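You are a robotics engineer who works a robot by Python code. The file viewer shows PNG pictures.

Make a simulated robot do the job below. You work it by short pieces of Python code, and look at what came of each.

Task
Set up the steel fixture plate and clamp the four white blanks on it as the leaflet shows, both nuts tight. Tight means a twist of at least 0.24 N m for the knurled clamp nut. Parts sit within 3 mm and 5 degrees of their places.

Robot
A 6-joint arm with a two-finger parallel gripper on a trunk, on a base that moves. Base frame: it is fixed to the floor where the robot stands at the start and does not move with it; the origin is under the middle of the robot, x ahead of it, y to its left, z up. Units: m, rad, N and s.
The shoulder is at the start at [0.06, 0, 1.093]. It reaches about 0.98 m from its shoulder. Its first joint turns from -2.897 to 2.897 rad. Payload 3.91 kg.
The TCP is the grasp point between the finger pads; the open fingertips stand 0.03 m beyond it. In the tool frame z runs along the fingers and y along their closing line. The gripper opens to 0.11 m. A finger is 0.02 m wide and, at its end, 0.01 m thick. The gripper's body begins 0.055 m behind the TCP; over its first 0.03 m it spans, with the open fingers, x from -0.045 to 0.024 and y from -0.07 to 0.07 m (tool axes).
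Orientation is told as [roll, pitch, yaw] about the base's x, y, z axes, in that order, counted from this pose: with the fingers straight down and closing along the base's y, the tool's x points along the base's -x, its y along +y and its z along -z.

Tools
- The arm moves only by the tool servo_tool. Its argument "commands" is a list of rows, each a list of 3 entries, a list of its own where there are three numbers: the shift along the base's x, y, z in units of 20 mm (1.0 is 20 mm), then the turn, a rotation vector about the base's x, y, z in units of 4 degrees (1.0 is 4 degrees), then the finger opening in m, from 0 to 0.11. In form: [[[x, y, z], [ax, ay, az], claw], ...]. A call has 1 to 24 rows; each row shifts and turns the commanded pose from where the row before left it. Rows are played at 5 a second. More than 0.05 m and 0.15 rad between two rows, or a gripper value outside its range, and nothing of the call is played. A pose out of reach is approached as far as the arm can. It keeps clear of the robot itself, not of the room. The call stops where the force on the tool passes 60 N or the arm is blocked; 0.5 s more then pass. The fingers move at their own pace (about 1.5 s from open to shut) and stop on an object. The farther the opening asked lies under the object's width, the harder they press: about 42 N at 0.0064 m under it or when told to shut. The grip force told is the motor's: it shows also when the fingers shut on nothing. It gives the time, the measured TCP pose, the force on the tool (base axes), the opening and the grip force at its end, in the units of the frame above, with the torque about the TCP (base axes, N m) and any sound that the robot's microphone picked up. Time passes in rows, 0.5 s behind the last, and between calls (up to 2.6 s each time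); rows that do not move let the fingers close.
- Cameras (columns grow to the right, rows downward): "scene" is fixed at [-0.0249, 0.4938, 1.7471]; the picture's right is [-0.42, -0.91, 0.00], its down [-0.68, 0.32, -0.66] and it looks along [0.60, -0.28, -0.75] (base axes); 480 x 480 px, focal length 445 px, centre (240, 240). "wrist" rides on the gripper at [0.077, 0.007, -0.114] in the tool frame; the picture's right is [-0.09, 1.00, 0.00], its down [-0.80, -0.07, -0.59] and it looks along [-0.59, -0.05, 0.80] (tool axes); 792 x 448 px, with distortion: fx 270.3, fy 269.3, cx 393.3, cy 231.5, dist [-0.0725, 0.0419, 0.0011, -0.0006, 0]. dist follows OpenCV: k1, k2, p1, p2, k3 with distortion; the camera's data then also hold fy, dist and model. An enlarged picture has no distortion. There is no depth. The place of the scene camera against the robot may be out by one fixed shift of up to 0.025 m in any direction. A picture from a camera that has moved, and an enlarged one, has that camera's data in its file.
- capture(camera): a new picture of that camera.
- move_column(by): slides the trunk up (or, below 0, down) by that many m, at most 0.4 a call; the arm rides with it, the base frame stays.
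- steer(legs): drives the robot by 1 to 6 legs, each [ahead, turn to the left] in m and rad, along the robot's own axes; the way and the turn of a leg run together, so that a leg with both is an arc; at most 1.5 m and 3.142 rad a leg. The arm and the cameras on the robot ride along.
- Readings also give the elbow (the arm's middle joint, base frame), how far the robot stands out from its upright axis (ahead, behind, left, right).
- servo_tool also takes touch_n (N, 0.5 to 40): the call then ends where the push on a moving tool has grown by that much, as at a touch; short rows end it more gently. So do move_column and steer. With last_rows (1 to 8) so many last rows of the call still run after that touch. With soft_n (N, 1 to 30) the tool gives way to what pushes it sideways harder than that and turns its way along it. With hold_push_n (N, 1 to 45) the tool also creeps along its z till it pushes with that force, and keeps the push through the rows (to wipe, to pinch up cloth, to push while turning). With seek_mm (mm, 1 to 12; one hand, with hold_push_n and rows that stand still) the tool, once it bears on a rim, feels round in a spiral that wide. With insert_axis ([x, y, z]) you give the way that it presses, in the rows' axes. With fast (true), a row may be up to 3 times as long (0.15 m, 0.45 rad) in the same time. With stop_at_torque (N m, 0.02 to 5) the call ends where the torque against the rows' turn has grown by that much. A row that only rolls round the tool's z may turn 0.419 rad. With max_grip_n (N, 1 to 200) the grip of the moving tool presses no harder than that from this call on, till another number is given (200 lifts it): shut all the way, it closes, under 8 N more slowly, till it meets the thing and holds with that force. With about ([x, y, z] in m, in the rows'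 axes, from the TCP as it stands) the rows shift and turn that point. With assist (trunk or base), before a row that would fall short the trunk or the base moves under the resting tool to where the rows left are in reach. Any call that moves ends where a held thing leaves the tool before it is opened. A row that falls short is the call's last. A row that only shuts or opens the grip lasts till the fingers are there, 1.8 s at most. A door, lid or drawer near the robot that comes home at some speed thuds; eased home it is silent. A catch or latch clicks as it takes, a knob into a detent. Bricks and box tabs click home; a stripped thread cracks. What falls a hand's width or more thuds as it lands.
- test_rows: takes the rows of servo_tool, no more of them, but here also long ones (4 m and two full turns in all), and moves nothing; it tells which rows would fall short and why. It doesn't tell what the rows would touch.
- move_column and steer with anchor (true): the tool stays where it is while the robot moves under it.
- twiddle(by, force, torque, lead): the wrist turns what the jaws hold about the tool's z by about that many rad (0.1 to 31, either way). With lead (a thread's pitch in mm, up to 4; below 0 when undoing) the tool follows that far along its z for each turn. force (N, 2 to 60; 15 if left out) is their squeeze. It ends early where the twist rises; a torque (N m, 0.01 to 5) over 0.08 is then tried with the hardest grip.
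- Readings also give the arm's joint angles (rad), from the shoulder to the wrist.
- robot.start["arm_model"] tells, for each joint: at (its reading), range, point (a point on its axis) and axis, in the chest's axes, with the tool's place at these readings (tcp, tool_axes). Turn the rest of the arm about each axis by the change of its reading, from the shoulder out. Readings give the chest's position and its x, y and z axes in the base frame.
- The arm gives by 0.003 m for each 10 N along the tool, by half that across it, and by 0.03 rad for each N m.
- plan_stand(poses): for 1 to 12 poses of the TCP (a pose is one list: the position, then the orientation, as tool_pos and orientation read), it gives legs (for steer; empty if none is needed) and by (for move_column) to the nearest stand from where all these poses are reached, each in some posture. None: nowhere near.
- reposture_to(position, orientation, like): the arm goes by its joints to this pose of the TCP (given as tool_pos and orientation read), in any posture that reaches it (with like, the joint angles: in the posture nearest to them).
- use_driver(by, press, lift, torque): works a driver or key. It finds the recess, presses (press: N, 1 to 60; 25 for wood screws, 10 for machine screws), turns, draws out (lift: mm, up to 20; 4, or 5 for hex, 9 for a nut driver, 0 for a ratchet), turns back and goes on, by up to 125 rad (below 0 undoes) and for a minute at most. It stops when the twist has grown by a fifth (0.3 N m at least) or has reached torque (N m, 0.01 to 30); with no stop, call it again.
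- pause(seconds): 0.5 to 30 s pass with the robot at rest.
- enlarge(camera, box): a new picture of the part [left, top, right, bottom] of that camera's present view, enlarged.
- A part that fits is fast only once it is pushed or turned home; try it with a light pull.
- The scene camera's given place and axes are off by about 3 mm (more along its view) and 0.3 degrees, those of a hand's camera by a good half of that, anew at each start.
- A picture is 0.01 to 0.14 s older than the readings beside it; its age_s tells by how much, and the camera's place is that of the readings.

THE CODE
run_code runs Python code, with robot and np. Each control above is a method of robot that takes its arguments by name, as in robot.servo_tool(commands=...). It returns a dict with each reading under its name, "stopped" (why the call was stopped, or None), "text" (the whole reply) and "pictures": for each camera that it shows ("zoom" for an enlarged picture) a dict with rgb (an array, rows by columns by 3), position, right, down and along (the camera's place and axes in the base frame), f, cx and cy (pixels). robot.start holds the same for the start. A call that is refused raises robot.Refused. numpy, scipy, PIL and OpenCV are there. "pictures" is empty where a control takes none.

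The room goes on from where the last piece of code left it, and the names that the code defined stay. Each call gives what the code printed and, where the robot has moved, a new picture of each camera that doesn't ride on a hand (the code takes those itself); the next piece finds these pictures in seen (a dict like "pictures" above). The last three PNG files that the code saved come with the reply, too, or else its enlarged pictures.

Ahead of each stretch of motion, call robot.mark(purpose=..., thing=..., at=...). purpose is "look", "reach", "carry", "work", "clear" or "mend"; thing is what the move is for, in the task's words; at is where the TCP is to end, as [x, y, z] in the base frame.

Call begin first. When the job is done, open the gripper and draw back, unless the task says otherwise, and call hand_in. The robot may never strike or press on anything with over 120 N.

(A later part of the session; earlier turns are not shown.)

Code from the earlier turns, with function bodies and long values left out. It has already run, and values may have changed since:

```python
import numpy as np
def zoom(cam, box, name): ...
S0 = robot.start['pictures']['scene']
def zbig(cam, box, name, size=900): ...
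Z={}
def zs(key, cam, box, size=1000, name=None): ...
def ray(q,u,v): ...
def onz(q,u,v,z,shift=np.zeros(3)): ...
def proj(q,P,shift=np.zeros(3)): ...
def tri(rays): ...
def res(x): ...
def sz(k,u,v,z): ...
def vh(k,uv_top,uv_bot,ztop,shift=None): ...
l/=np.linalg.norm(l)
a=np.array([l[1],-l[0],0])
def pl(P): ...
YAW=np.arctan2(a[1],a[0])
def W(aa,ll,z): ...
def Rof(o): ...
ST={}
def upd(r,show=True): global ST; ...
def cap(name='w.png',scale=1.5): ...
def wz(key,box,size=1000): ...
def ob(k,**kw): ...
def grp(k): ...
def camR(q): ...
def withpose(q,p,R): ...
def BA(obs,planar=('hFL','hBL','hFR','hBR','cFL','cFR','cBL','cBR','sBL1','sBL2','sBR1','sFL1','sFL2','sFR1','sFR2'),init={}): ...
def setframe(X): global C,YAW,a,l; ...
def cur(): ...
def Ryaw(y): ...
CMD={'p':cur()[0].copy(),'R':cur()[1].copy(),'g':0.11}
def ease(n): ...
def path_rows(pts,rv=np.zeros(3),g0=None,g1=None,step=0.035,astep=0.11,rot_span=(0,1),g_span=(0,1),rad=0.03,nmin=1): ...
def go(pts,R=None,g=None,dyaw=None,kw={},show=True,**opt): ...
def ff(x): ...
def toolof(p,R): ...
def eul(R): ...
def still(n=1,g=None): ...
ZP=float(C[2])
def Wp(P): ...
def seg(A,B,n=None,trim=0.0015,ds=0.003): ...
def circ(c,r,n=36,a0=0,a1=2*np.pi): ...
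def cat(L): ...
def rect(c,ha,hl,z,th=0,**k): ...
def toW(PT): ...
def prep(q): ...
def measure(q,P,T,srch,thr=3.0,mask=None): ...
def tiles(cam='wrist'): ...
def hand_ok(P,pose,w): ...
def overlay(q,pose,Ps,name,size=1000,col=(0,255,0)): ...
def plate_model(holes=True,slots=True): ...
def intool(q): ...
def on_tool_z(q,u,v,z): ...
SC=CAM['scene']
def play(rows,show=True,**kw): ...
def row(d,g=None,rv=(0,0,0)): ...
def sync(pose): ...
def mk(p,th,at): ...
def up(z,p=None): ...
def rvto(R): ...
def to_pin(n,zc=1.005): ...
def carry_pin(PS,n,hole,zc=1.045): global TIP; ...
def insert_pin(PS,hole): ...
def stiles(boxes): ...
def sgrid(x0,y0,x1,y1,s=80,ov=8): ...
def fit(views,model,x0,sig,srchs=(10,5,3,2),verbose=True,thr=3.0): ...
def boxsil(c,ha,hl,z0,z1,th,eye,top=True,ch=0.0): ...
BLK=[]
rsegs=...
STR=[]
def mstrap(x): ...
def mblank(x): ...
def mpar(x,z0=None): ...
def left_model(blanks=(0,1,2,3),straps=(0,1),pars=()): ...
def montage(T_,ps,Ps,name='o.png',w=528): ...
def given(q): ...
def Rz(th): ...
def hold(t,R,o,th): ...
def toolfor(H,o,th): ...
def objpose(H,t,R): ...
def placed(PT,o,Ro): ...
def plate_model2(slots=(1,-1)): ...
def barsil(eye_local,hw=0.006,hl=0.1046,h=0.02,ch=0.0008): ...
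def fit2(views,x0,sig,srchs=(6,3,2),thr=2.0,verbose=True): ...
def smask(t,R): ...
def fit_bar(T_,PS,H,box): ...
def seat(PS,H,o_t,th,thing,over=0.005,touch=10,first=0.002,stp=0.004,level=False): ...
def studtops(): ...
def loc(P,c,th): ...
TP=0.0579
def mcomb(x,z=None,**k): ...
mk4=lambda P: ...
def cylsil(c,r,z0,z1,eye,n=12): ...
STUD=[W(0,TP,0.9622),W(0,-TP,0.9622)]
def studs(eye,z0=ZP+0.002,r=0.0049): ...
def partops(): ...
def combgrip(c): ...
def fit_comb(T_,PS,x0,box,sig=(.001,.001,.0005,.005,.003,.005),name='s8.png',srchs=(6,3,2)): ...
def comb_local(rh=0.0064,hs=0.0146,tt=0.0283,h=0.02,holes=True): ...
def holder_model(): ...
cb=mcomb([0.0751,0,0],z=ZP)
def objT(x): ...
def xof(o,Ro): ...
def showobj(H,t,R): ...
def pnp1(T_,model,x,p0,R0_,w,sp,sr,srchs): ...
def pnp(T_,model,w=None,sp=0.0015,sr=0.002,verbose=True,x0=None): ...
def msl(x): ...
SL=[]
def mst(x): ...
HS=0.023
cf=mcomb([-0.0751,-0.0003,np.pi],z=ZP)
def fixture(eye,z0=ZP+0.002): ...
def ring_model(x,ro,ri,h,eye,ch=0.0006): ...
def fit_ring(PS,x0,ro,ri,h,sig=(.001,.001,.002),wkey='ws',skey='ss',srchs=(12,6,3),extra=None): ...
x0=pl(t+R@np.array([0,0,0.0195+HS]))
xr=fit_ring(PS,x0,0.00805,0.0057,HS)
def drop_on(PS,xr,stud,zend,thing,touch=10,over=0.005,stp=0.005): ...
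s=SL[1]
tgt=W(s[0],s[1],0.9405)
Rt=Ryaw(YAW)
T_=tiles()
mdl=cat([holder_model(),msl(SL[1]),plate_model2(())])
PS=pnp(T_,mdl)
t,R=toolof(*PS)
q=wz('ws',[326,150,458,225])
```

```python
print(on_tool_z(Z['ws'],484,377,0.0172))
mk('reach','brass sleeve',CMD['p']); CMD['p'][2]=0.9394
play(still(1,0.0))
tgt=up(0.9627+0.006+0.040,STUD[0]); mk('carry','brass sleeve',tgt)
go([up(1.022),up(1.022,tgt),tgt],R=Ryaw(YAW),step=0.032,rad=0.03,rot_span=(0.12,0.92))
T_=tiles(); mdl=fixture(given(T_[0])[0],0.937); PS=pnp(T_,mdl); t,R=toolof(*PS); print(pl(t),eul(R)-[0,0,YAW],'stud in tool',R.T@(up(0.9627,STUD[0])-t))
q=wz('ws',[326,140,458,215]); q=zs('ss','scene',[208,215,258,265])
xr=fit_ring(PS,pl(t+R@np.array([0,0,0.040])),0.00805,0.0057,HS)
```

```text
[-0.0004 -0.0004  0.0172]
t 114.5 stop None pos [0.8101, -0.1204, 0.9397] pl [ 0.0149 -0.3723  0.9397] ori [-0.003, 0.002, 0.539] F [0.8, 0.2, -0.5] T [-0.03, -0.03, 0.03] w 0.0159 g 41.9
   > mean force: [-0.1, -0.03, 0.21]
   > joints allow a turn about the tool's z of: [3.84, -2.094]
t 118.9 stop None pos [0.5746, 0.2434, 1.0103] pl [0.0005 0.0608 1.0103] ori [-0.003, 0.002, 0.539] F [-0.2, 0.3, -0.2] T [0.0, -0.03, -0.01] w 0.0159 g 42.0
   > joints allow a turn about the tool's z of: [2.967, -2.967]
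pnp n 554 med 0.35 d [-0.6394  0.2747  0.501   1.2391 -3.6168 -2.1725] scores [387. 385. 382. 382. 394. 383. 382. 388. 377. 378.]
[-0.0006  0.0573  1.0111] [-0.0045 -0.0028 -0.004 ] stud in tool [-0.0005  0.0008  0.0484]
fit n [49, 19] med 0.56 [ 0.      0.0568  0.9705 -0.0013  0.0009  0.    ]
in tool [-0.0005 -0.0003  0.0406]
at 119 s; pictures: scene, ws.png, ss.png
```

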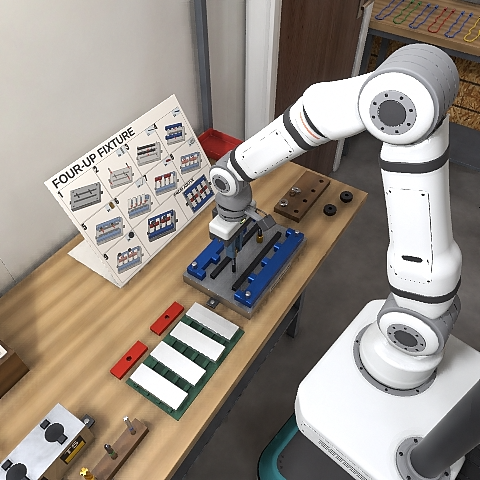

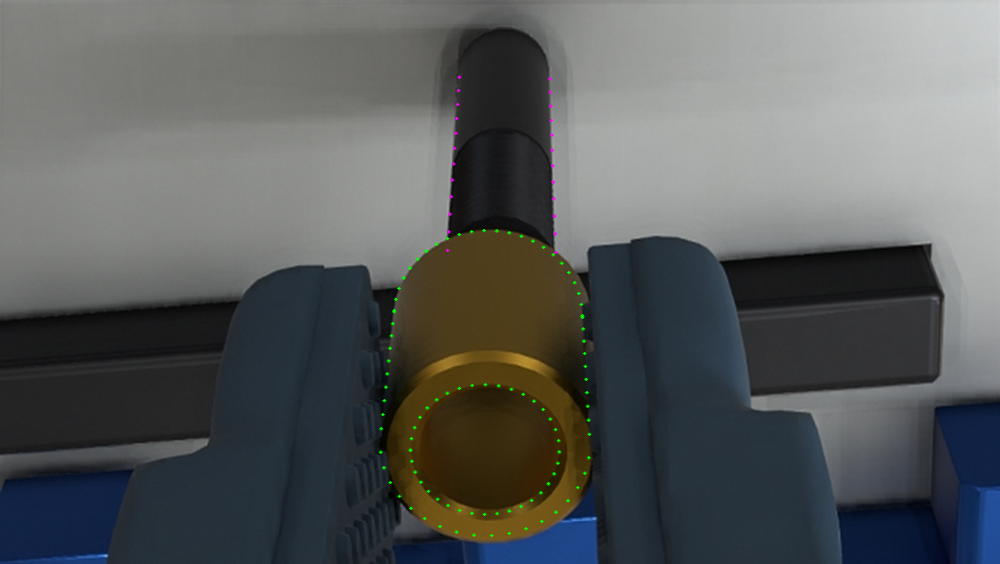

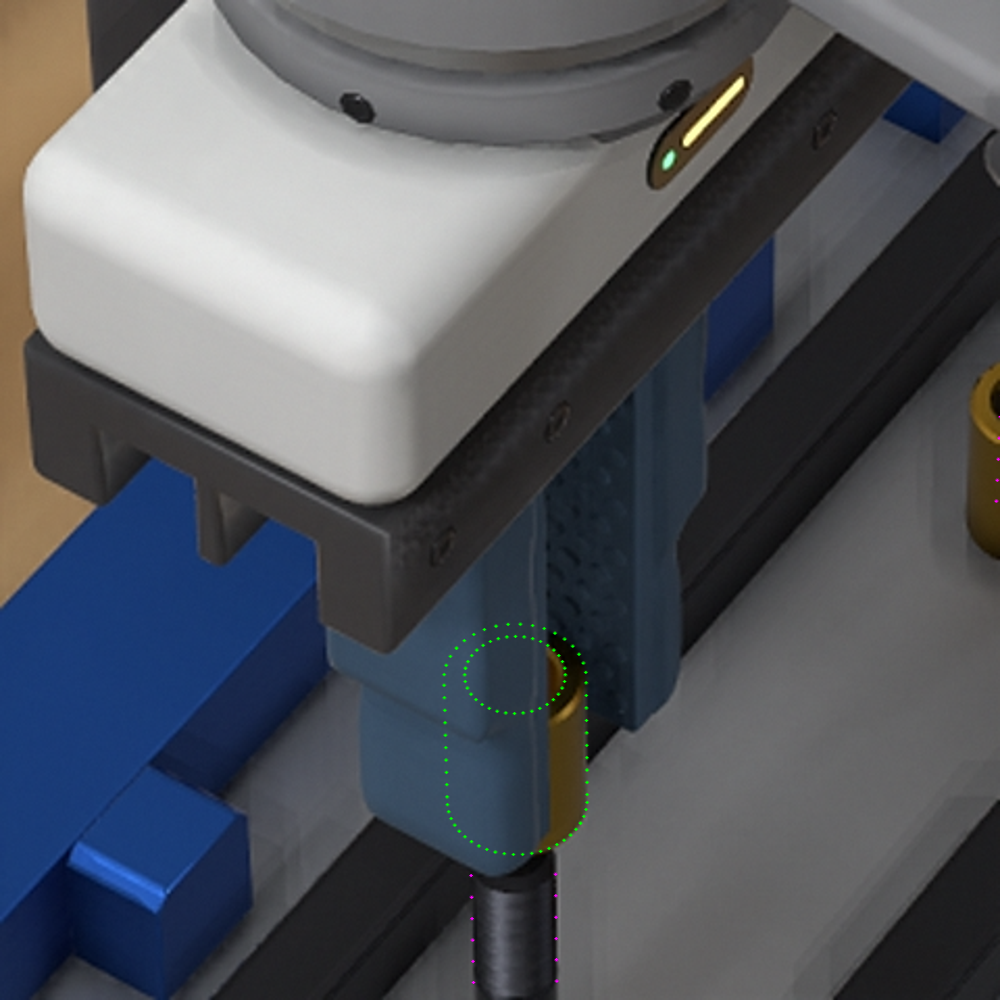

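```python
xr[1]+=0.0002
r=drop_on(PS,xr,STUD[0],ZP,'brass sleeve')
T_=tiles(); mdl=fixture(given(T_[0])[0],0.937); PS=pnp(T_,mdl); t,R=toolof(*PS); print('bottom',pl(t+R@[-0.0005,0,0.0406]))
montage(T_,PS,mdl[0]); q=zs('ss','scene',[180,195,310,325])
```

```text
d [-0.0005  0.0007 -0.0597]
t 122.2 stop stopped in row 14: the force on the tool changed by as much as was asked; the commanded pose now lies on the row's line, as far along as the tool got pos [0.5761, 0.2447, 0.9508] pl [0.0024 0.0612 0.9508] ori [-0.003, 0.002, 0.539] F [-0.3, -1.1, 2.1] T [0.04, -0.01, 0.02] w 0.0159 g 41.8
   > joints allow a turn about the tool's z of: [2.967, -2.967]
   > stopped in row 14: the force on the tool changed by as much as was asked; the commanded pose now lies on the row's line, as far along as the tool got
pnp n 392 med 0.37 d [ 0.7628  0.6318 -0.4596  1.8795 -3.4356 -0.992 ] scores [286. 213.  67. 192. 290. 163. 282. 148. 288. 214.]
bottom [0.0002 0.0575 0.9101]
at 122 s; pictures: scene, o.png, ss.png
```

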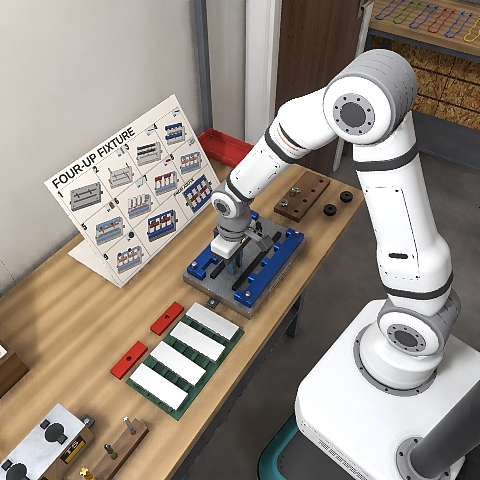

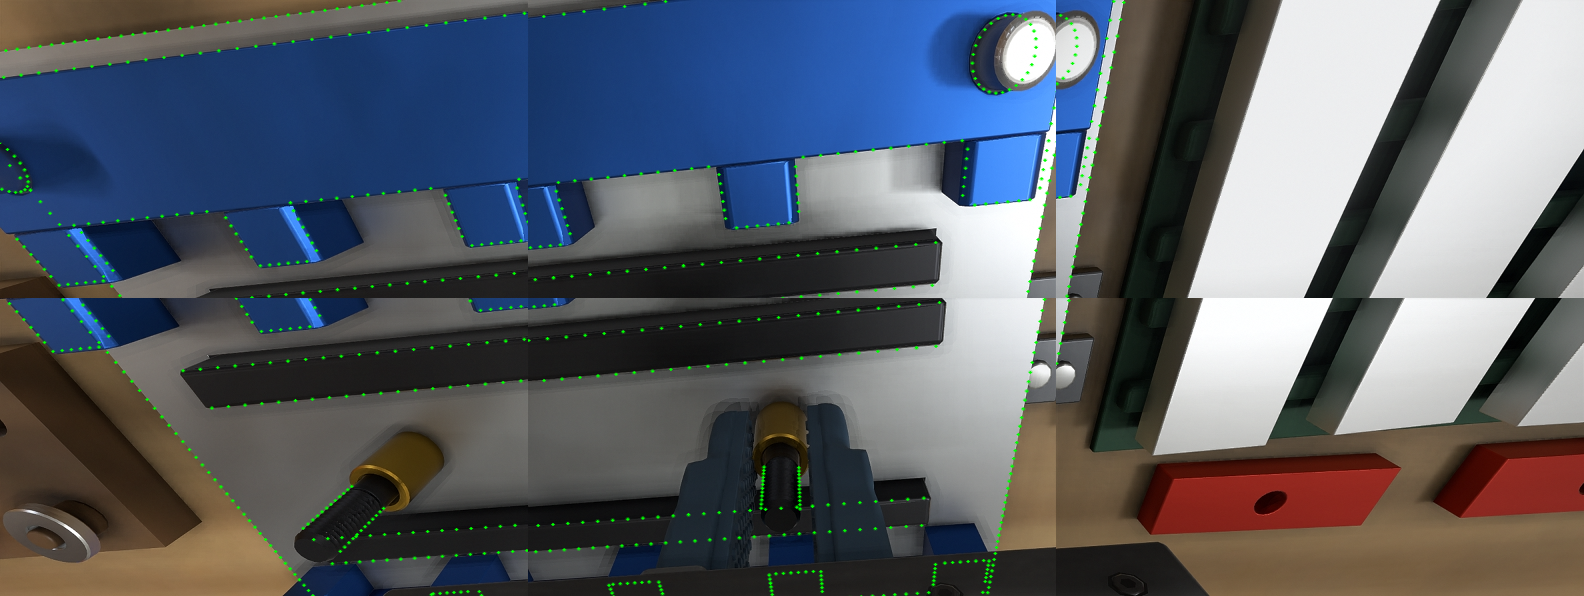

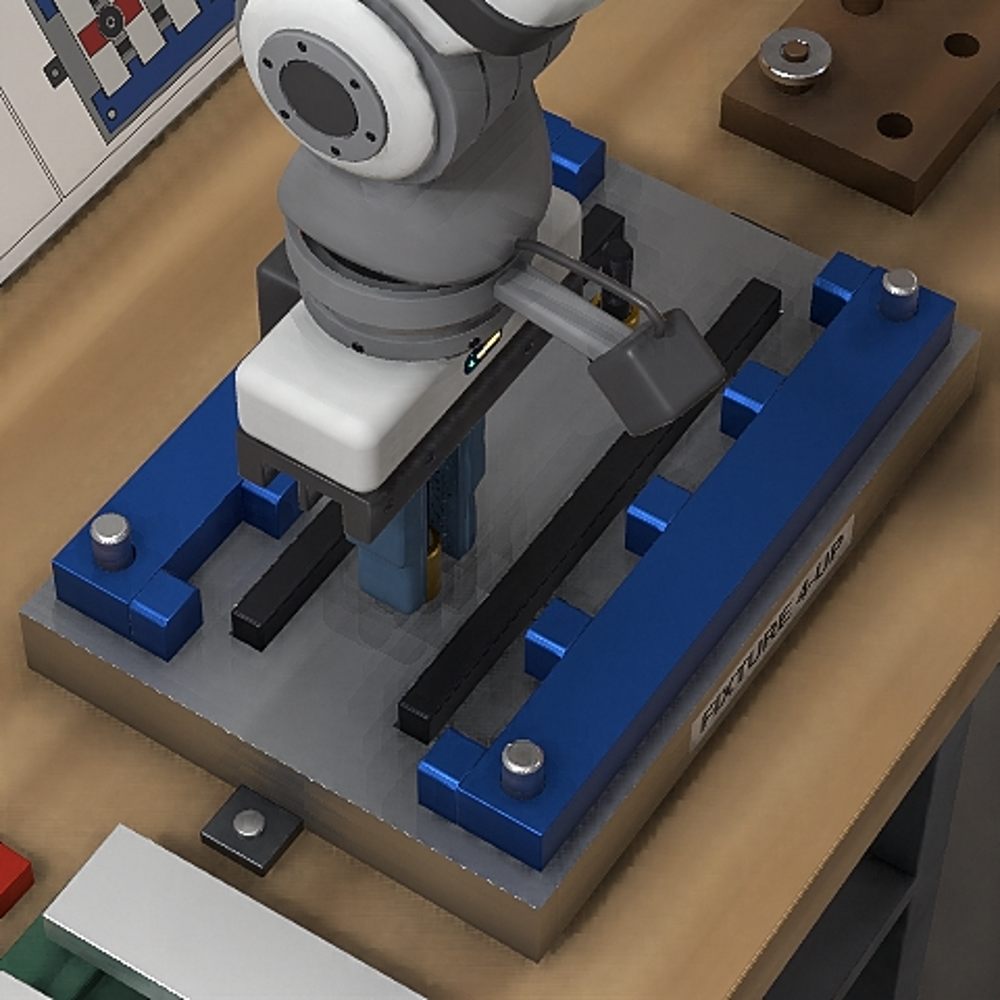

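```python
sync(PS)
ZBT=0.9056; BH=0.012
def blank_local(ha=0.05955,hl=0.01885,h=BH): return cat([seg(A,B,30 if i%2==0 else 14) for i,(A,B) in enumerate(rsegs(np.array([0,0,0,ha,hl,h])))])
def blankgrip(b): return W(b[0],b[1],0)+Rz(YAW+b[2])@np.array([0.022,0,ZBT-0.009+0.03])
def reach_blank(i,thing_prev,g_open,zc):
    mk('clear',thing_prev,up(zc-0.025))
    play(still(1,g_open),show=False)
    b=BLK[i]; tgt=blankgrip(b); Rt=Ryaw(YAW+b[2]); mk('reach','white blank',tgt)
    go([up(zc),up(zc-0.008,tgt),tgt+[0,0,0.013]],R=Rt,g=0.048,g0=g_open,g_span=(0.3,0.6),step=0.032,rad=0.022,rot_span=(0.25,0.8))
    T_=tiles(); mdl=left_model(blanks=range(i,4)); ps=pnp(T_,mdl); t,R=toolof(*ps); print(pl(t),eul(R)-[0,0,YAW+b[2]],'tgt in tool',R.T@(tgt-t))
    montage(T_,ps,mdl[0]); return ps
PS=reach_blank(0,'brass sleeve',0.034,1.022)
```

```text
t 125.5 stop None pos [0.4931, 0.3546, 0.9393] pl [-0.0121  0.1981  0.9393] ori [0.002, 0.0, 0.57] F [-0.2, -0.1, 0.4] T [-0.02, -0.02, -0.03] w 0.0482 g 0.1
   > joints allow a turn about the tool's z of: [2.618, -3.316]
pnp n 440 med 0.36 d [-0.2914 -1.1892  1.4174 -0.9621  3.3149  0.5448] scores [333. 327. 324. 337. 323. 322. 339. 328. 311. 329.]
[-0.0134  0.1943  0.9394] [0.0023 0.0047 0.0069] tgt in tool [-0.0004  0.0001  0.0128]
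at 125 s; pictures: scene, o.png
```

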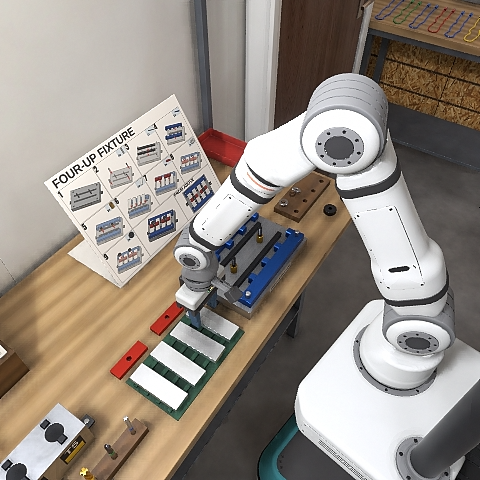

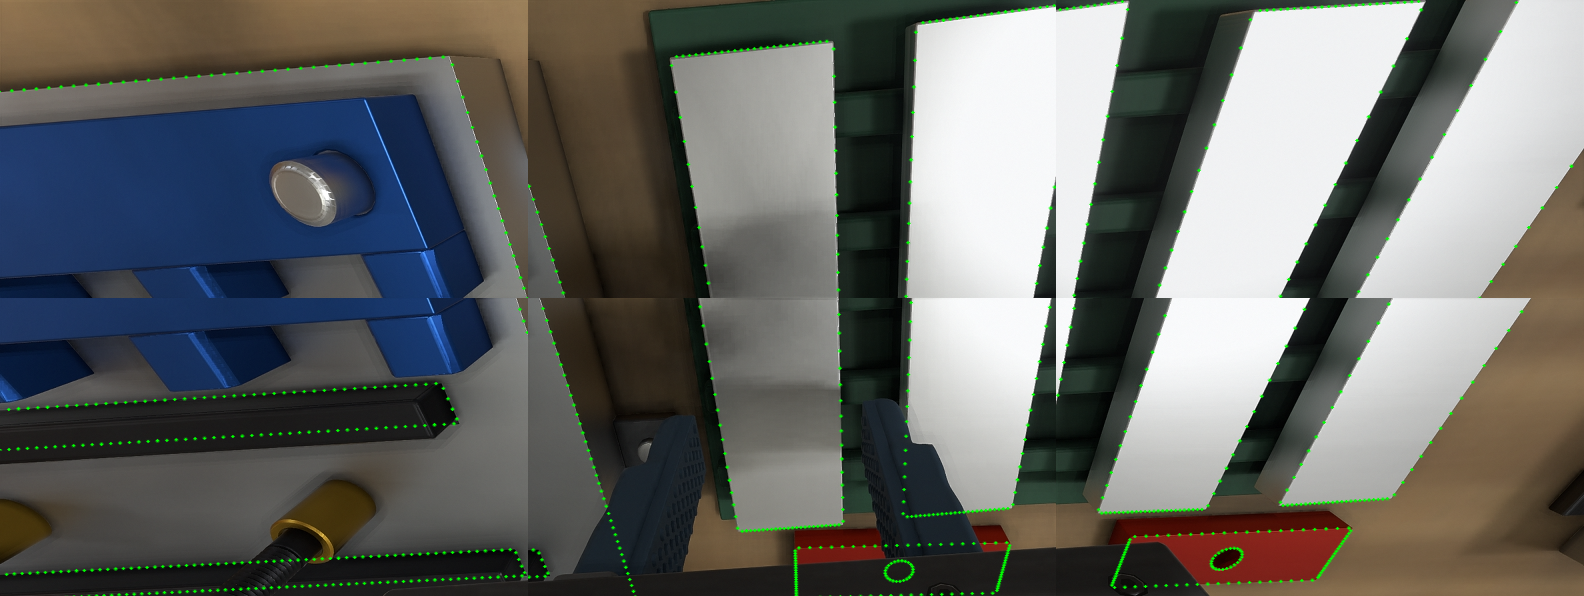

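```python
def left_model(blanks=(0,1,2,3),straps=(0,1),pars=()):
    return cat([mblank(BLK[i]) for i in blanks]+[mstrap(STR[i]) for i in straps]+[plate_model2(()),cf])
POCK=[-1.5*TP,-0.5*TP,0.5*TP,1.5*TP]; ZPAR=ZP+0.012
def placed_blanks(n): return [placed(blank_local(),W(BPOS[k][0],BPOS[k][1],ZPAR),Rz(YAW+BPOS[k][2])) for k in range(n)]
BPOS=[[0,p,0] for p in POCK]
def notunder(model,o,Ro,eye,ha=0.0605,hl=0.020,h=BH):
    """drop model points that the held box hides."""
    P,T=model; Q=(P-o)@Ro; E=(eye-o)@Ro; ok=np.ones(len(P),bool)
    for z in (0,h/2,h):
        s=(z-Q[:,2])/(E[2]-Q[:,2]); Y=Q+s[:,None]*(E-Q); ok&=~((s>0)&(np.abs(Y[:,0])<ha+0.002)&(np.abs(Y[:,1])<hl+0.002))
    return P[ok],T[ok]
def look_blank(i,H,name='sb.png'):
    T_=tiles(); eye=given(T_[0])[0]; t,R=toolof(*given(T_[0])); o,Ro=objpose(H,t,R)
    mdl=fixture(eye,0.937)
    for k in range(i): mdl=notunder(mdl,W(0,POCK[k],ZPAR),Rz(YAW),eye)
    mdl=notunder(mdl,o,Ro,eye)
    ps=pnp(T_,mdl); t,R=toolof(*ps); o,Ro=showobj(H,t,R)
    uv=proj(withpose(S0,*SC),o); box=[int(uv[0])-40,int(uv[1])-44,int(uv[0])+40,int(uv[1])+36]
    TS=stiles([box]); m=blank_local()
    x=fit2([(q,ps,m,lambda P:hand_ok(P,ps,ST['gripper_width']+0.002)) for q in (T_[1],T_[4])]+[(TS[0],SC,m,smask(t,R))],xof(o,Ro),[.001,.001,.0007,.003,.004,.006],srchs=(8,4,2))
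    P=placed(m,*objT(x))[0]; montage(T_,ps,[mdl[0],P]); overlay(TS[0],SC,[P,np.vstack([cb[0],cf[0]])],name,900)
    return ps,x
def carry_blank(i,PS):
    t,R=sync(PS); b=BLK[i]; tgt=blankgrip(b); Rt=Ryaw(YAW+b[2]); d=tgt-t; mk('reach','white blank',tgt)
    play([row(d*0.6,rv=rvto(Rt)*0.6),row(d*0.4),row([0,0,0]),row([0,0,0],0.0)])
    H=(np.array([0.022,0,0.033]),np.diag([-1.,1,-1]))
    tgt,Rt=toolfor(H,W(0,POCK[i],0.9385),0); mk('carry','white blank',tgt)
    zc=1.012
    go([up(zc),up(zc,tgt),tgt],R=Rt,step=0.03,rad=0.02,rot_span=(0.25,0.8))
    return H
HB=carry_blank(0,PS)
PS,xb=look_blank(0,HB)
```

```text
t 127.2 stop None pos [0.4938, 0.3546, 0.926] pl [-0.0115  0.1978  0.926 ] ori [0.002, 0.001, 0.561] F [-0.1, 0.0, -0.1] T [0.03, -0.07, 0.02] w 0.0374 g 41.9
   > mean force: [0.13, -0.14, 0.07]
   > joints allow a turn about the tool's z of: [2.618, -3.316]
t 130.6 stop None pos [0.6703, 0.1329, 0.9719] pl [ 0.0256 -0.0832  0.9719] ori [-0.003, -0.005, 0.543] F [-1.1, 0.9, -2.0] T [0.02, -0.05, -0.03] w 0.0374 g 41.8
   > joints allow a turn about the tool's z of: [3.316, -2.618]
pnp n 297 med 0.33 d [ 0.683  -0.1441 -0.6406 -0.319  -0.4407 -0.481 ] scores [214. 213. 200. 204. 218. 113. 189. 208. 184. 212.]
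obj [ 0.0018 -0.0859  0.9389 -0.0022 -0.0025  0.0003]
fit n [30, 25, 50] med 0.35 [ 0.0017 -0.0858  0.9387 -0.004  -0.0051  0.0026]
at 131 s; pictures: scene, o.png, sb.png
```

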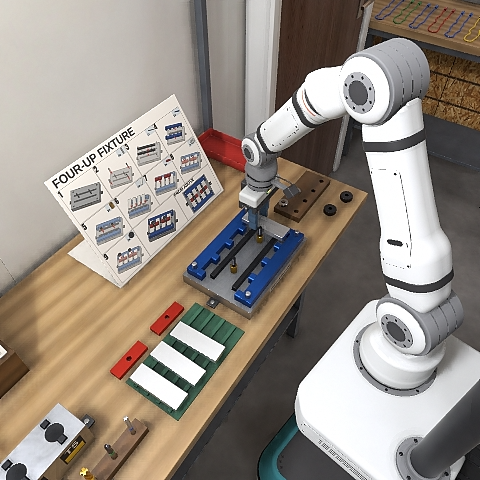

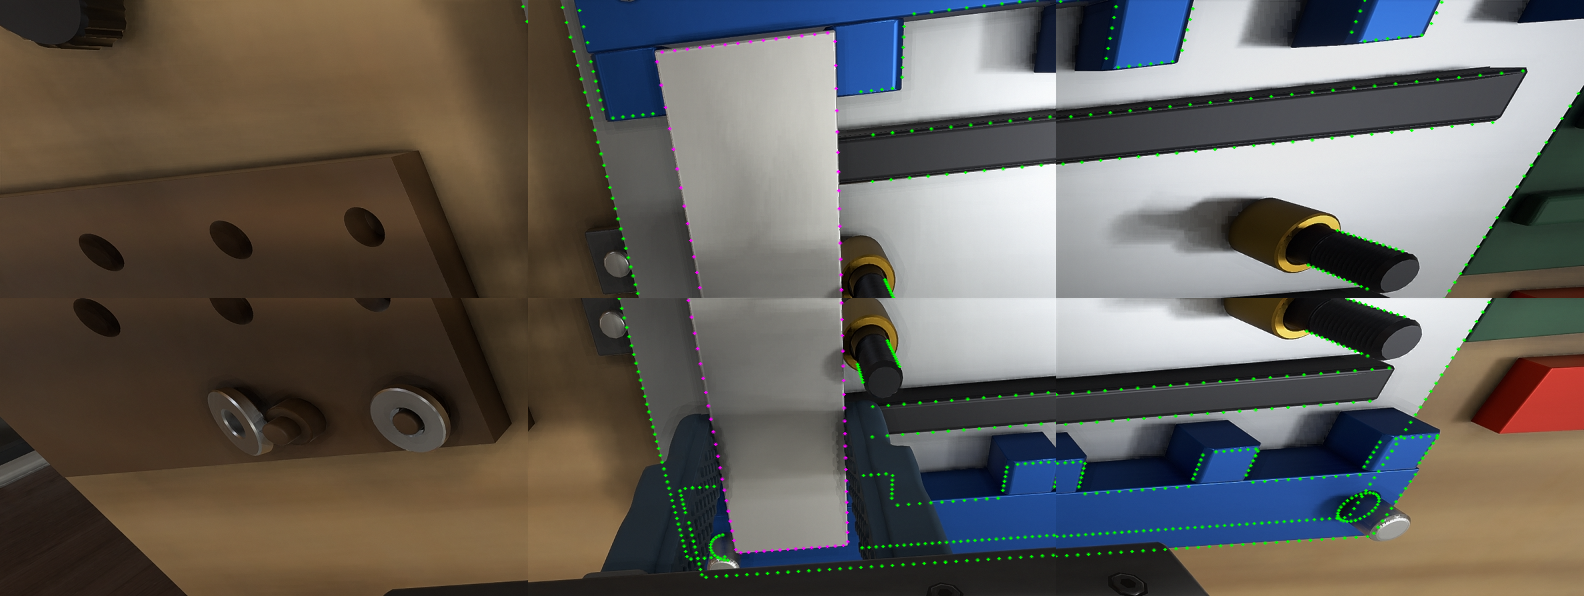

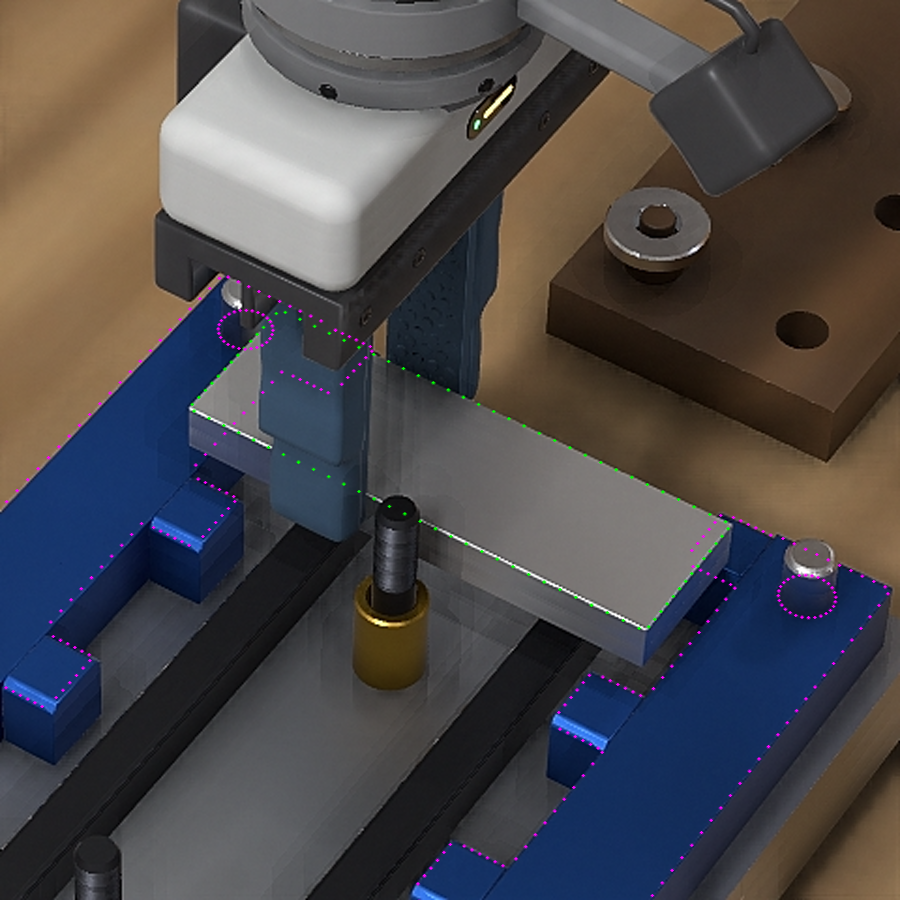

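```python
def set_blank(i,PS,xb,gain=0.9):
    global HB
    t,R=sync(PS); oo=objT(xb); HB=(R.T@(oo[0]-t),R.T@oo[1])
    d=W(0,POCK[i]-0.0001,ZPAR)-oo[0]; d[:2]*=gain; rv=np.array([0,0,-xb[5]*0.7]) if abs(xb[5])>0.004 else np.zeros(3)
    d=d+np.cross(rv,t-oo[0]); print('d',d,rv); mk('carry','white blank',t+d)
    n=int(np.ceil((-d[2]-0.002+0.004)/0.004))
    play([row([d[0],d[1],-0.002],rv=rv)]+[row([0,0,-0.004]) for _ in range(n)],touch_n=7)
    return look_blank(i,HB)
PS,xb=set_blank(0,PS,xb)
```

```text
d [-0.0008 -0.0016 -0.0159] [0. 0. 0.]
t 132.1 stop stopped in row 5: the force on the tool changed by as much as was asked; the commanded pose now lies on the row's line, as far along as the tool got pos [0.6707, 0.131, 0.9629] pl [ 0.0249 -0.085   0.9629] ori [-0.003, -0.003, 0.541] F [-0.7, -0.5, -1.5] T [0.04, -0.05, -0.01] w 0.0374 g 42.0
   > joints allow a turn about the tool's z of: [3.316, -2.618]
   > stopped in row 5: the force on the tool changed by as much as was asked; the commanded pose now lies on the row's line, as far along as the tool got
pnp n 309 med 0.46 d [-0.1415 -0.7459  1.2687  0.3364 -1.6465 -0.2407] scores [174. 192.  94. 192. 199. 187. 190. 174. 180. 197.]
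obj [ 0.0002 -0.0874  0.9291 -0.0039 -0.0042  0.0019]
fit n [37, 24, 51] med 0.19 [-0.0001 -0.0874  0.9292 -0.0051 -0.0042  0.002 ]
at 132 s; pictures: scene, o.png, sb.png
```

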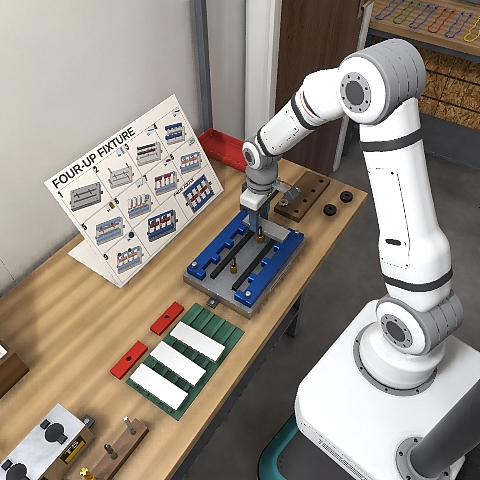

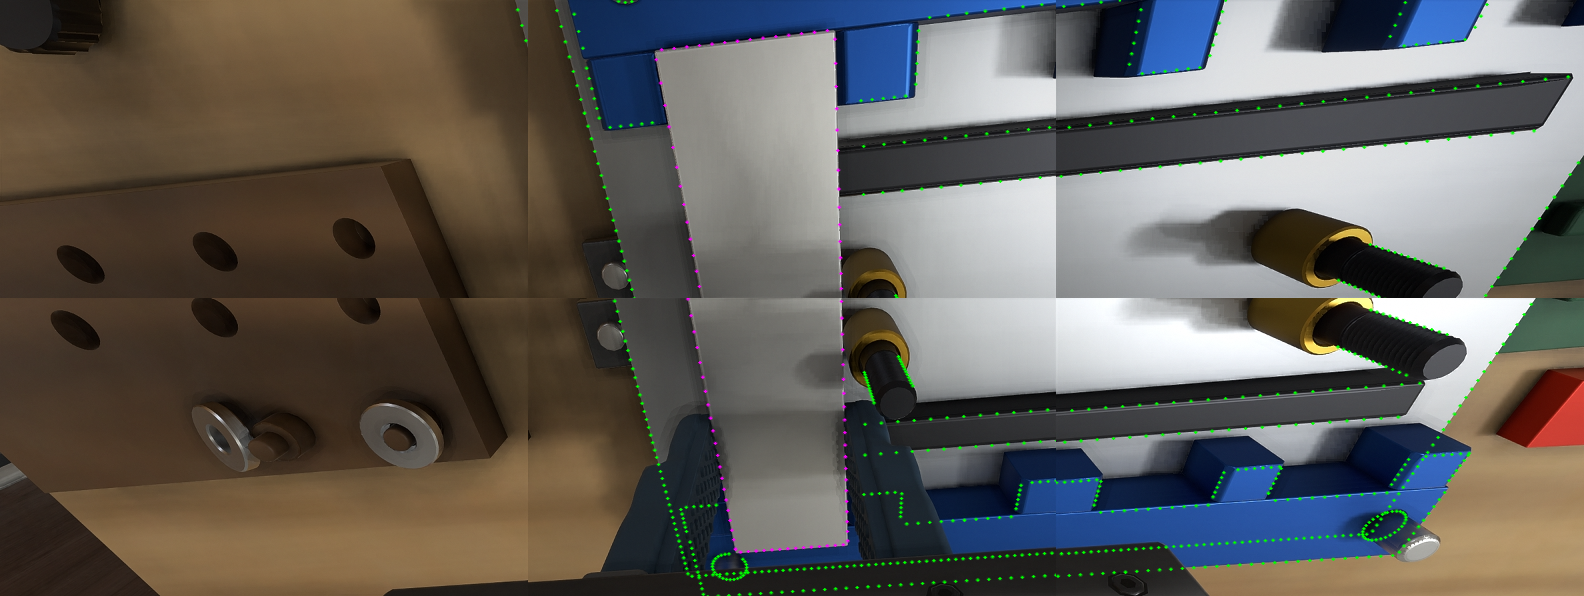

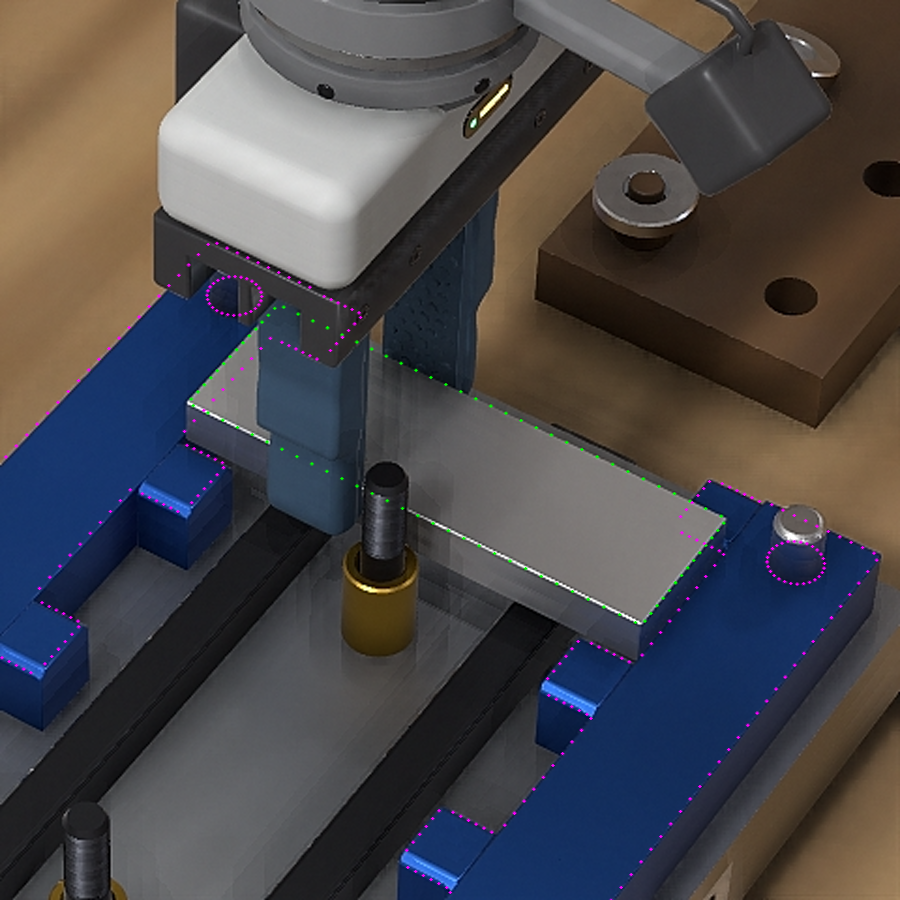

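```python
q=wz('wb1',[300,0,450,85],1200); overlay(q,PS,[cf[0],placed(blank_local(),*objT(xb))[0]],'wb1o.png',1200); q.pop('sm',None)
wz('wb2',[330,225,462,300],1200)
zs('sb1','scene',[270,222,300,252],900);
```

```text
at 132 s; pictures: wb1o.png, wb2.png, sb1.png
```

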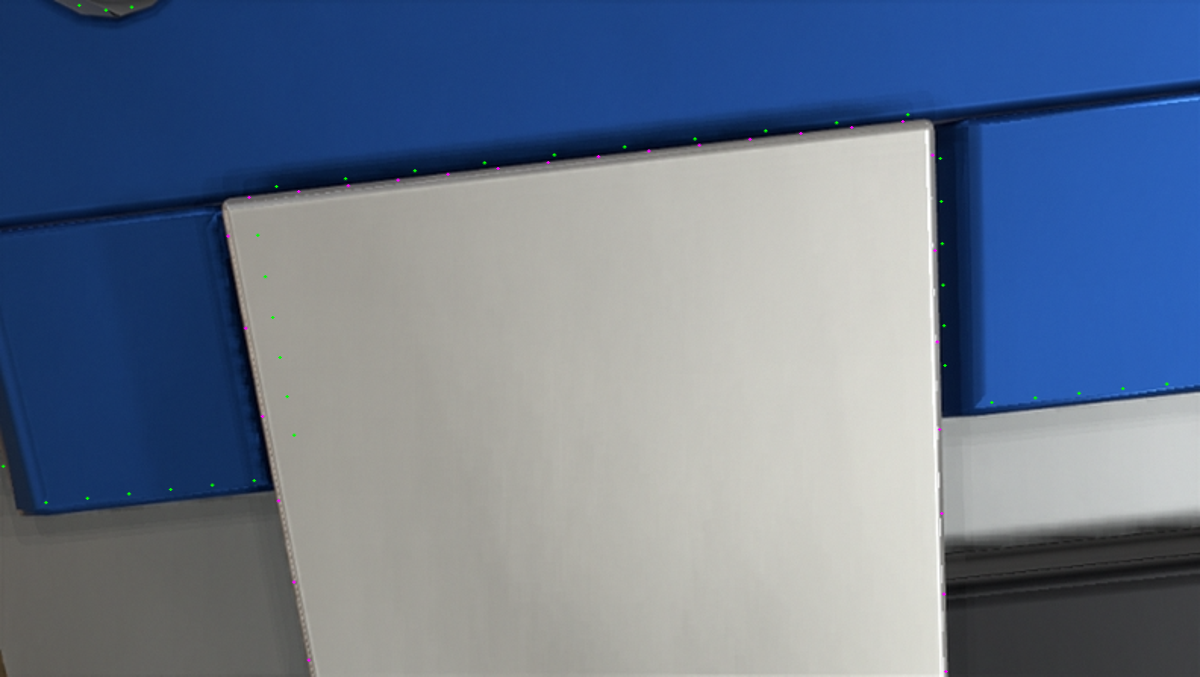

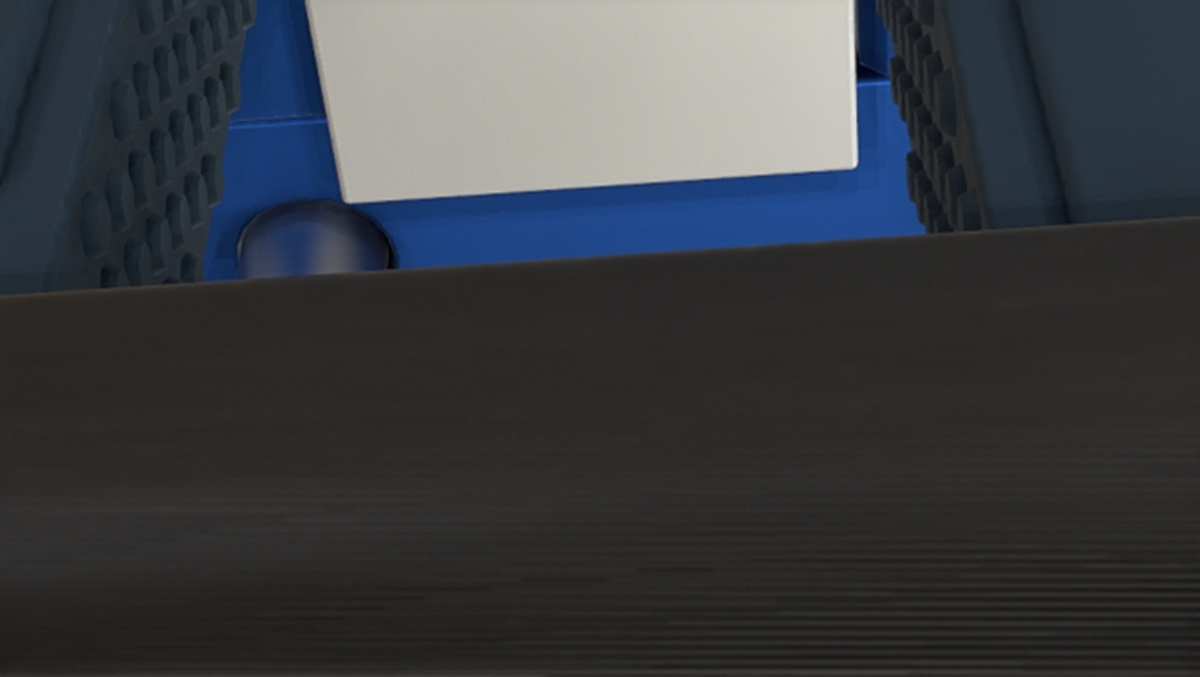

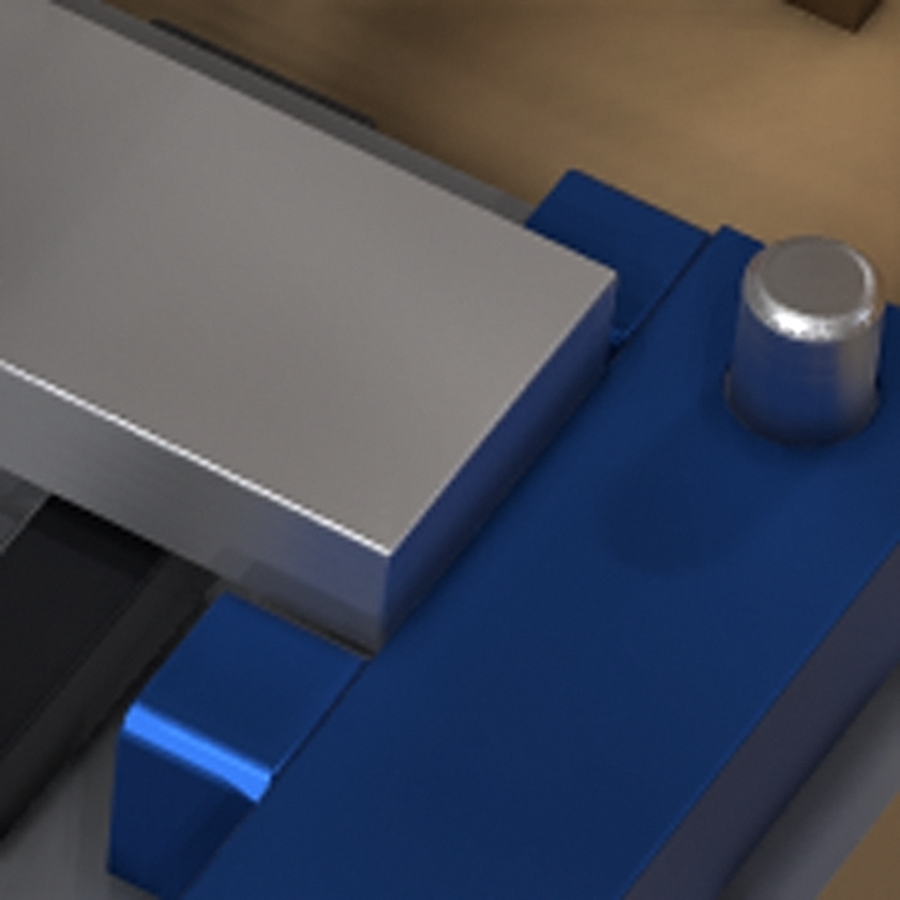

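```python
q=withpose(Z['wb1'],*PS); zt_=ZP+0.02
print('tooth R outer',pl(onz(q,17,510,zt_-0.002)),'flat outer',pl(onz(q,38,510,zt_)),'flat inner',pl(onz(q,245,490,zt_)))
print('tooth L inner',pl(onz(q,959,412,zt_-0.002)),'flat inner',pl(onz(q,985,408,zt_)))
print('spine',pl(onz(q,100,213,zt_)),pl(onz(q,1100,97,zt_)))
print('blank',pl(onz(q,222,200,xb[2]+BH)),pl(onz(q,935,119,xb[2]+BH)))
q=withpose(Z['wb2'],*PS)
print('blank back',pl(onz(q,343,204,xb[2]+BH)),pl(onz(q,858,168,xb[2]+BH)),'spine',pl(onz(q,280,122,zt_)),pl(onz(q,875,82,zt_)),'tooth',pl(onz(q,861,62,zt_-0.002)),pl(onz(q,884,77,zt_)))
q=withpose(Z['sb1'],*SC); print('h',vh('sb1',(389,552),(378,652),xb[2]+BH),pl(onz(q,389,552,xb[2]+BH)))
# comb poses from the scene
TS=sgrid(182,200,310,315)
for x0 in ([0.0751,0,0],[-0.0751,-0.0003,np.pi]):
    fit([(q_,SC,smask(*toolof(*PS))) for q_ in TS],lambda x:mcomb(x,z=ZP),x0,[.001,.001,.005],srchs=(4,2))
x=fit([(q_,PS,lambda P:hand_ok(P,PS,0.04)) for q_ in tiles()],lambda x:mcomb(x,z=ZP),[-0.0751,0.0003,np.pi],[.001,.001,.005],srchs=(6,3,2))
```

```text
tooth R outer [-0.0465 -0.1251  0.9288] flat outer [-0.0465 -0.1232  0.9308] flat inner [-0.0464 -0.1103  0.9308]
tooth L inner [-0.0464 -0.0665  0.9288] flat inner [-0.0466 -0.0651  0.9308]
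spine [-0.0602 -0.1154  0.9308] [-0.0603 -0.0585  0.9308]
blank [-0.0597 -0.1063  0.9412] [-0.0597 -0.0685  0.9412]
blank back [ 0.0601 -0.1064  0.9412] [ 0.0599 -0.0684  0.9412] spine [ 0.06   -0.1122  0.9308] [ 0.0601 -0.0661  0.9308] tooth [ 0.0596 -0.067   0.9288] [ 0.0596 -0.0655  0.9308]
h 0.012517152586198113 [-0.0595 -0.0688  0.9412]
fit n 305 med 0.55 [0.0743 0.0005 0.0011]
fit n 352 med 0.52 [-0.0753 -0.0005  3.1403]
fit n 46 med 0.2 [-0.0747 -0.0003  3.1404]
at 132 s; pictures: 487_zoom.png, 488_zoom.png, 489_zoom.png
```

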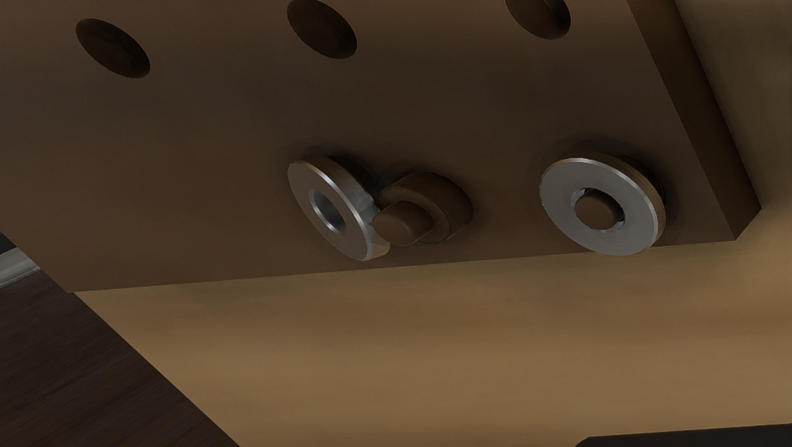

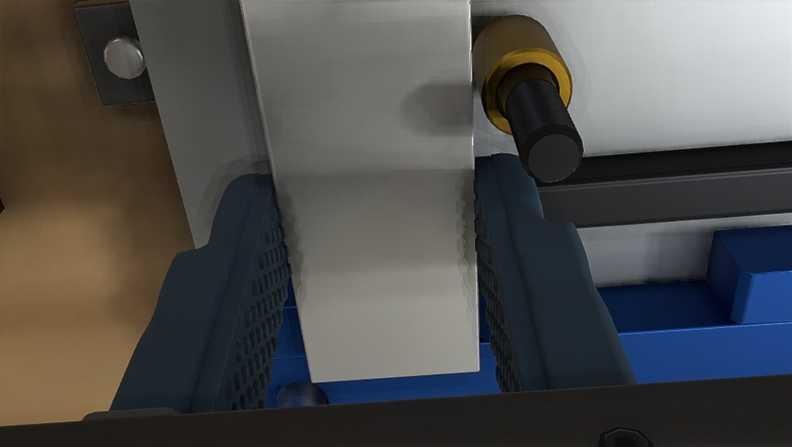

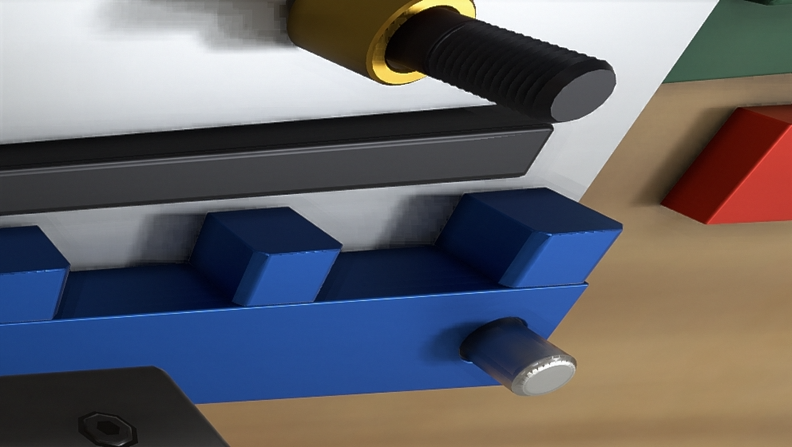

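```python
t,R=sync(PS); mk('mend','white blank',t-[0,0,0.006])
play([row(-0.0004*a+0.0007*l)]+[row([0,0,-0.002]) for _ in range(5)],touch_n=10)
PS,xb=look_blank(0,HB)
```

```text
t 134.0 stop stopped in row 6: the force on the tool changed by as much as was asked; the commanded pose now lies on the row's line, as far along as the tool got pos [0.6682, 0.131, 0.9567] pl [ 0.0228 -0.0837  0.9567] ori [0.002, 0.0, 0.544] F [0.0, -0.5, -2.2] T [0.01, -0.04, 0.01] w 0.0374 g 41.7
   > joints allow a turn about the tool's z of: [3.316, -2.618]
   > stopped in row 6: the force on the tool changed by as much as was asked; the commanded pose now lies on the row's line, as far along as the tool got
pnp n 276 med 0.27 d [ 0.4487 -0.5604  1.2295  0.6633 -0.7344 -1.0762] scores [198. 194.  83. 179. 198.  98. 186. 195. 197. 189.]
obj [-0.0005 -0.0867  0.923  -0.0011 -0.0005  0.0027]
fit n [28, 26, 53] med 0.19 [-0.0009 -0.0868  0.9231 -0.0029 -0.0011  0.0033]
at 134 s; pictures: scene, o.png, sb.png
```

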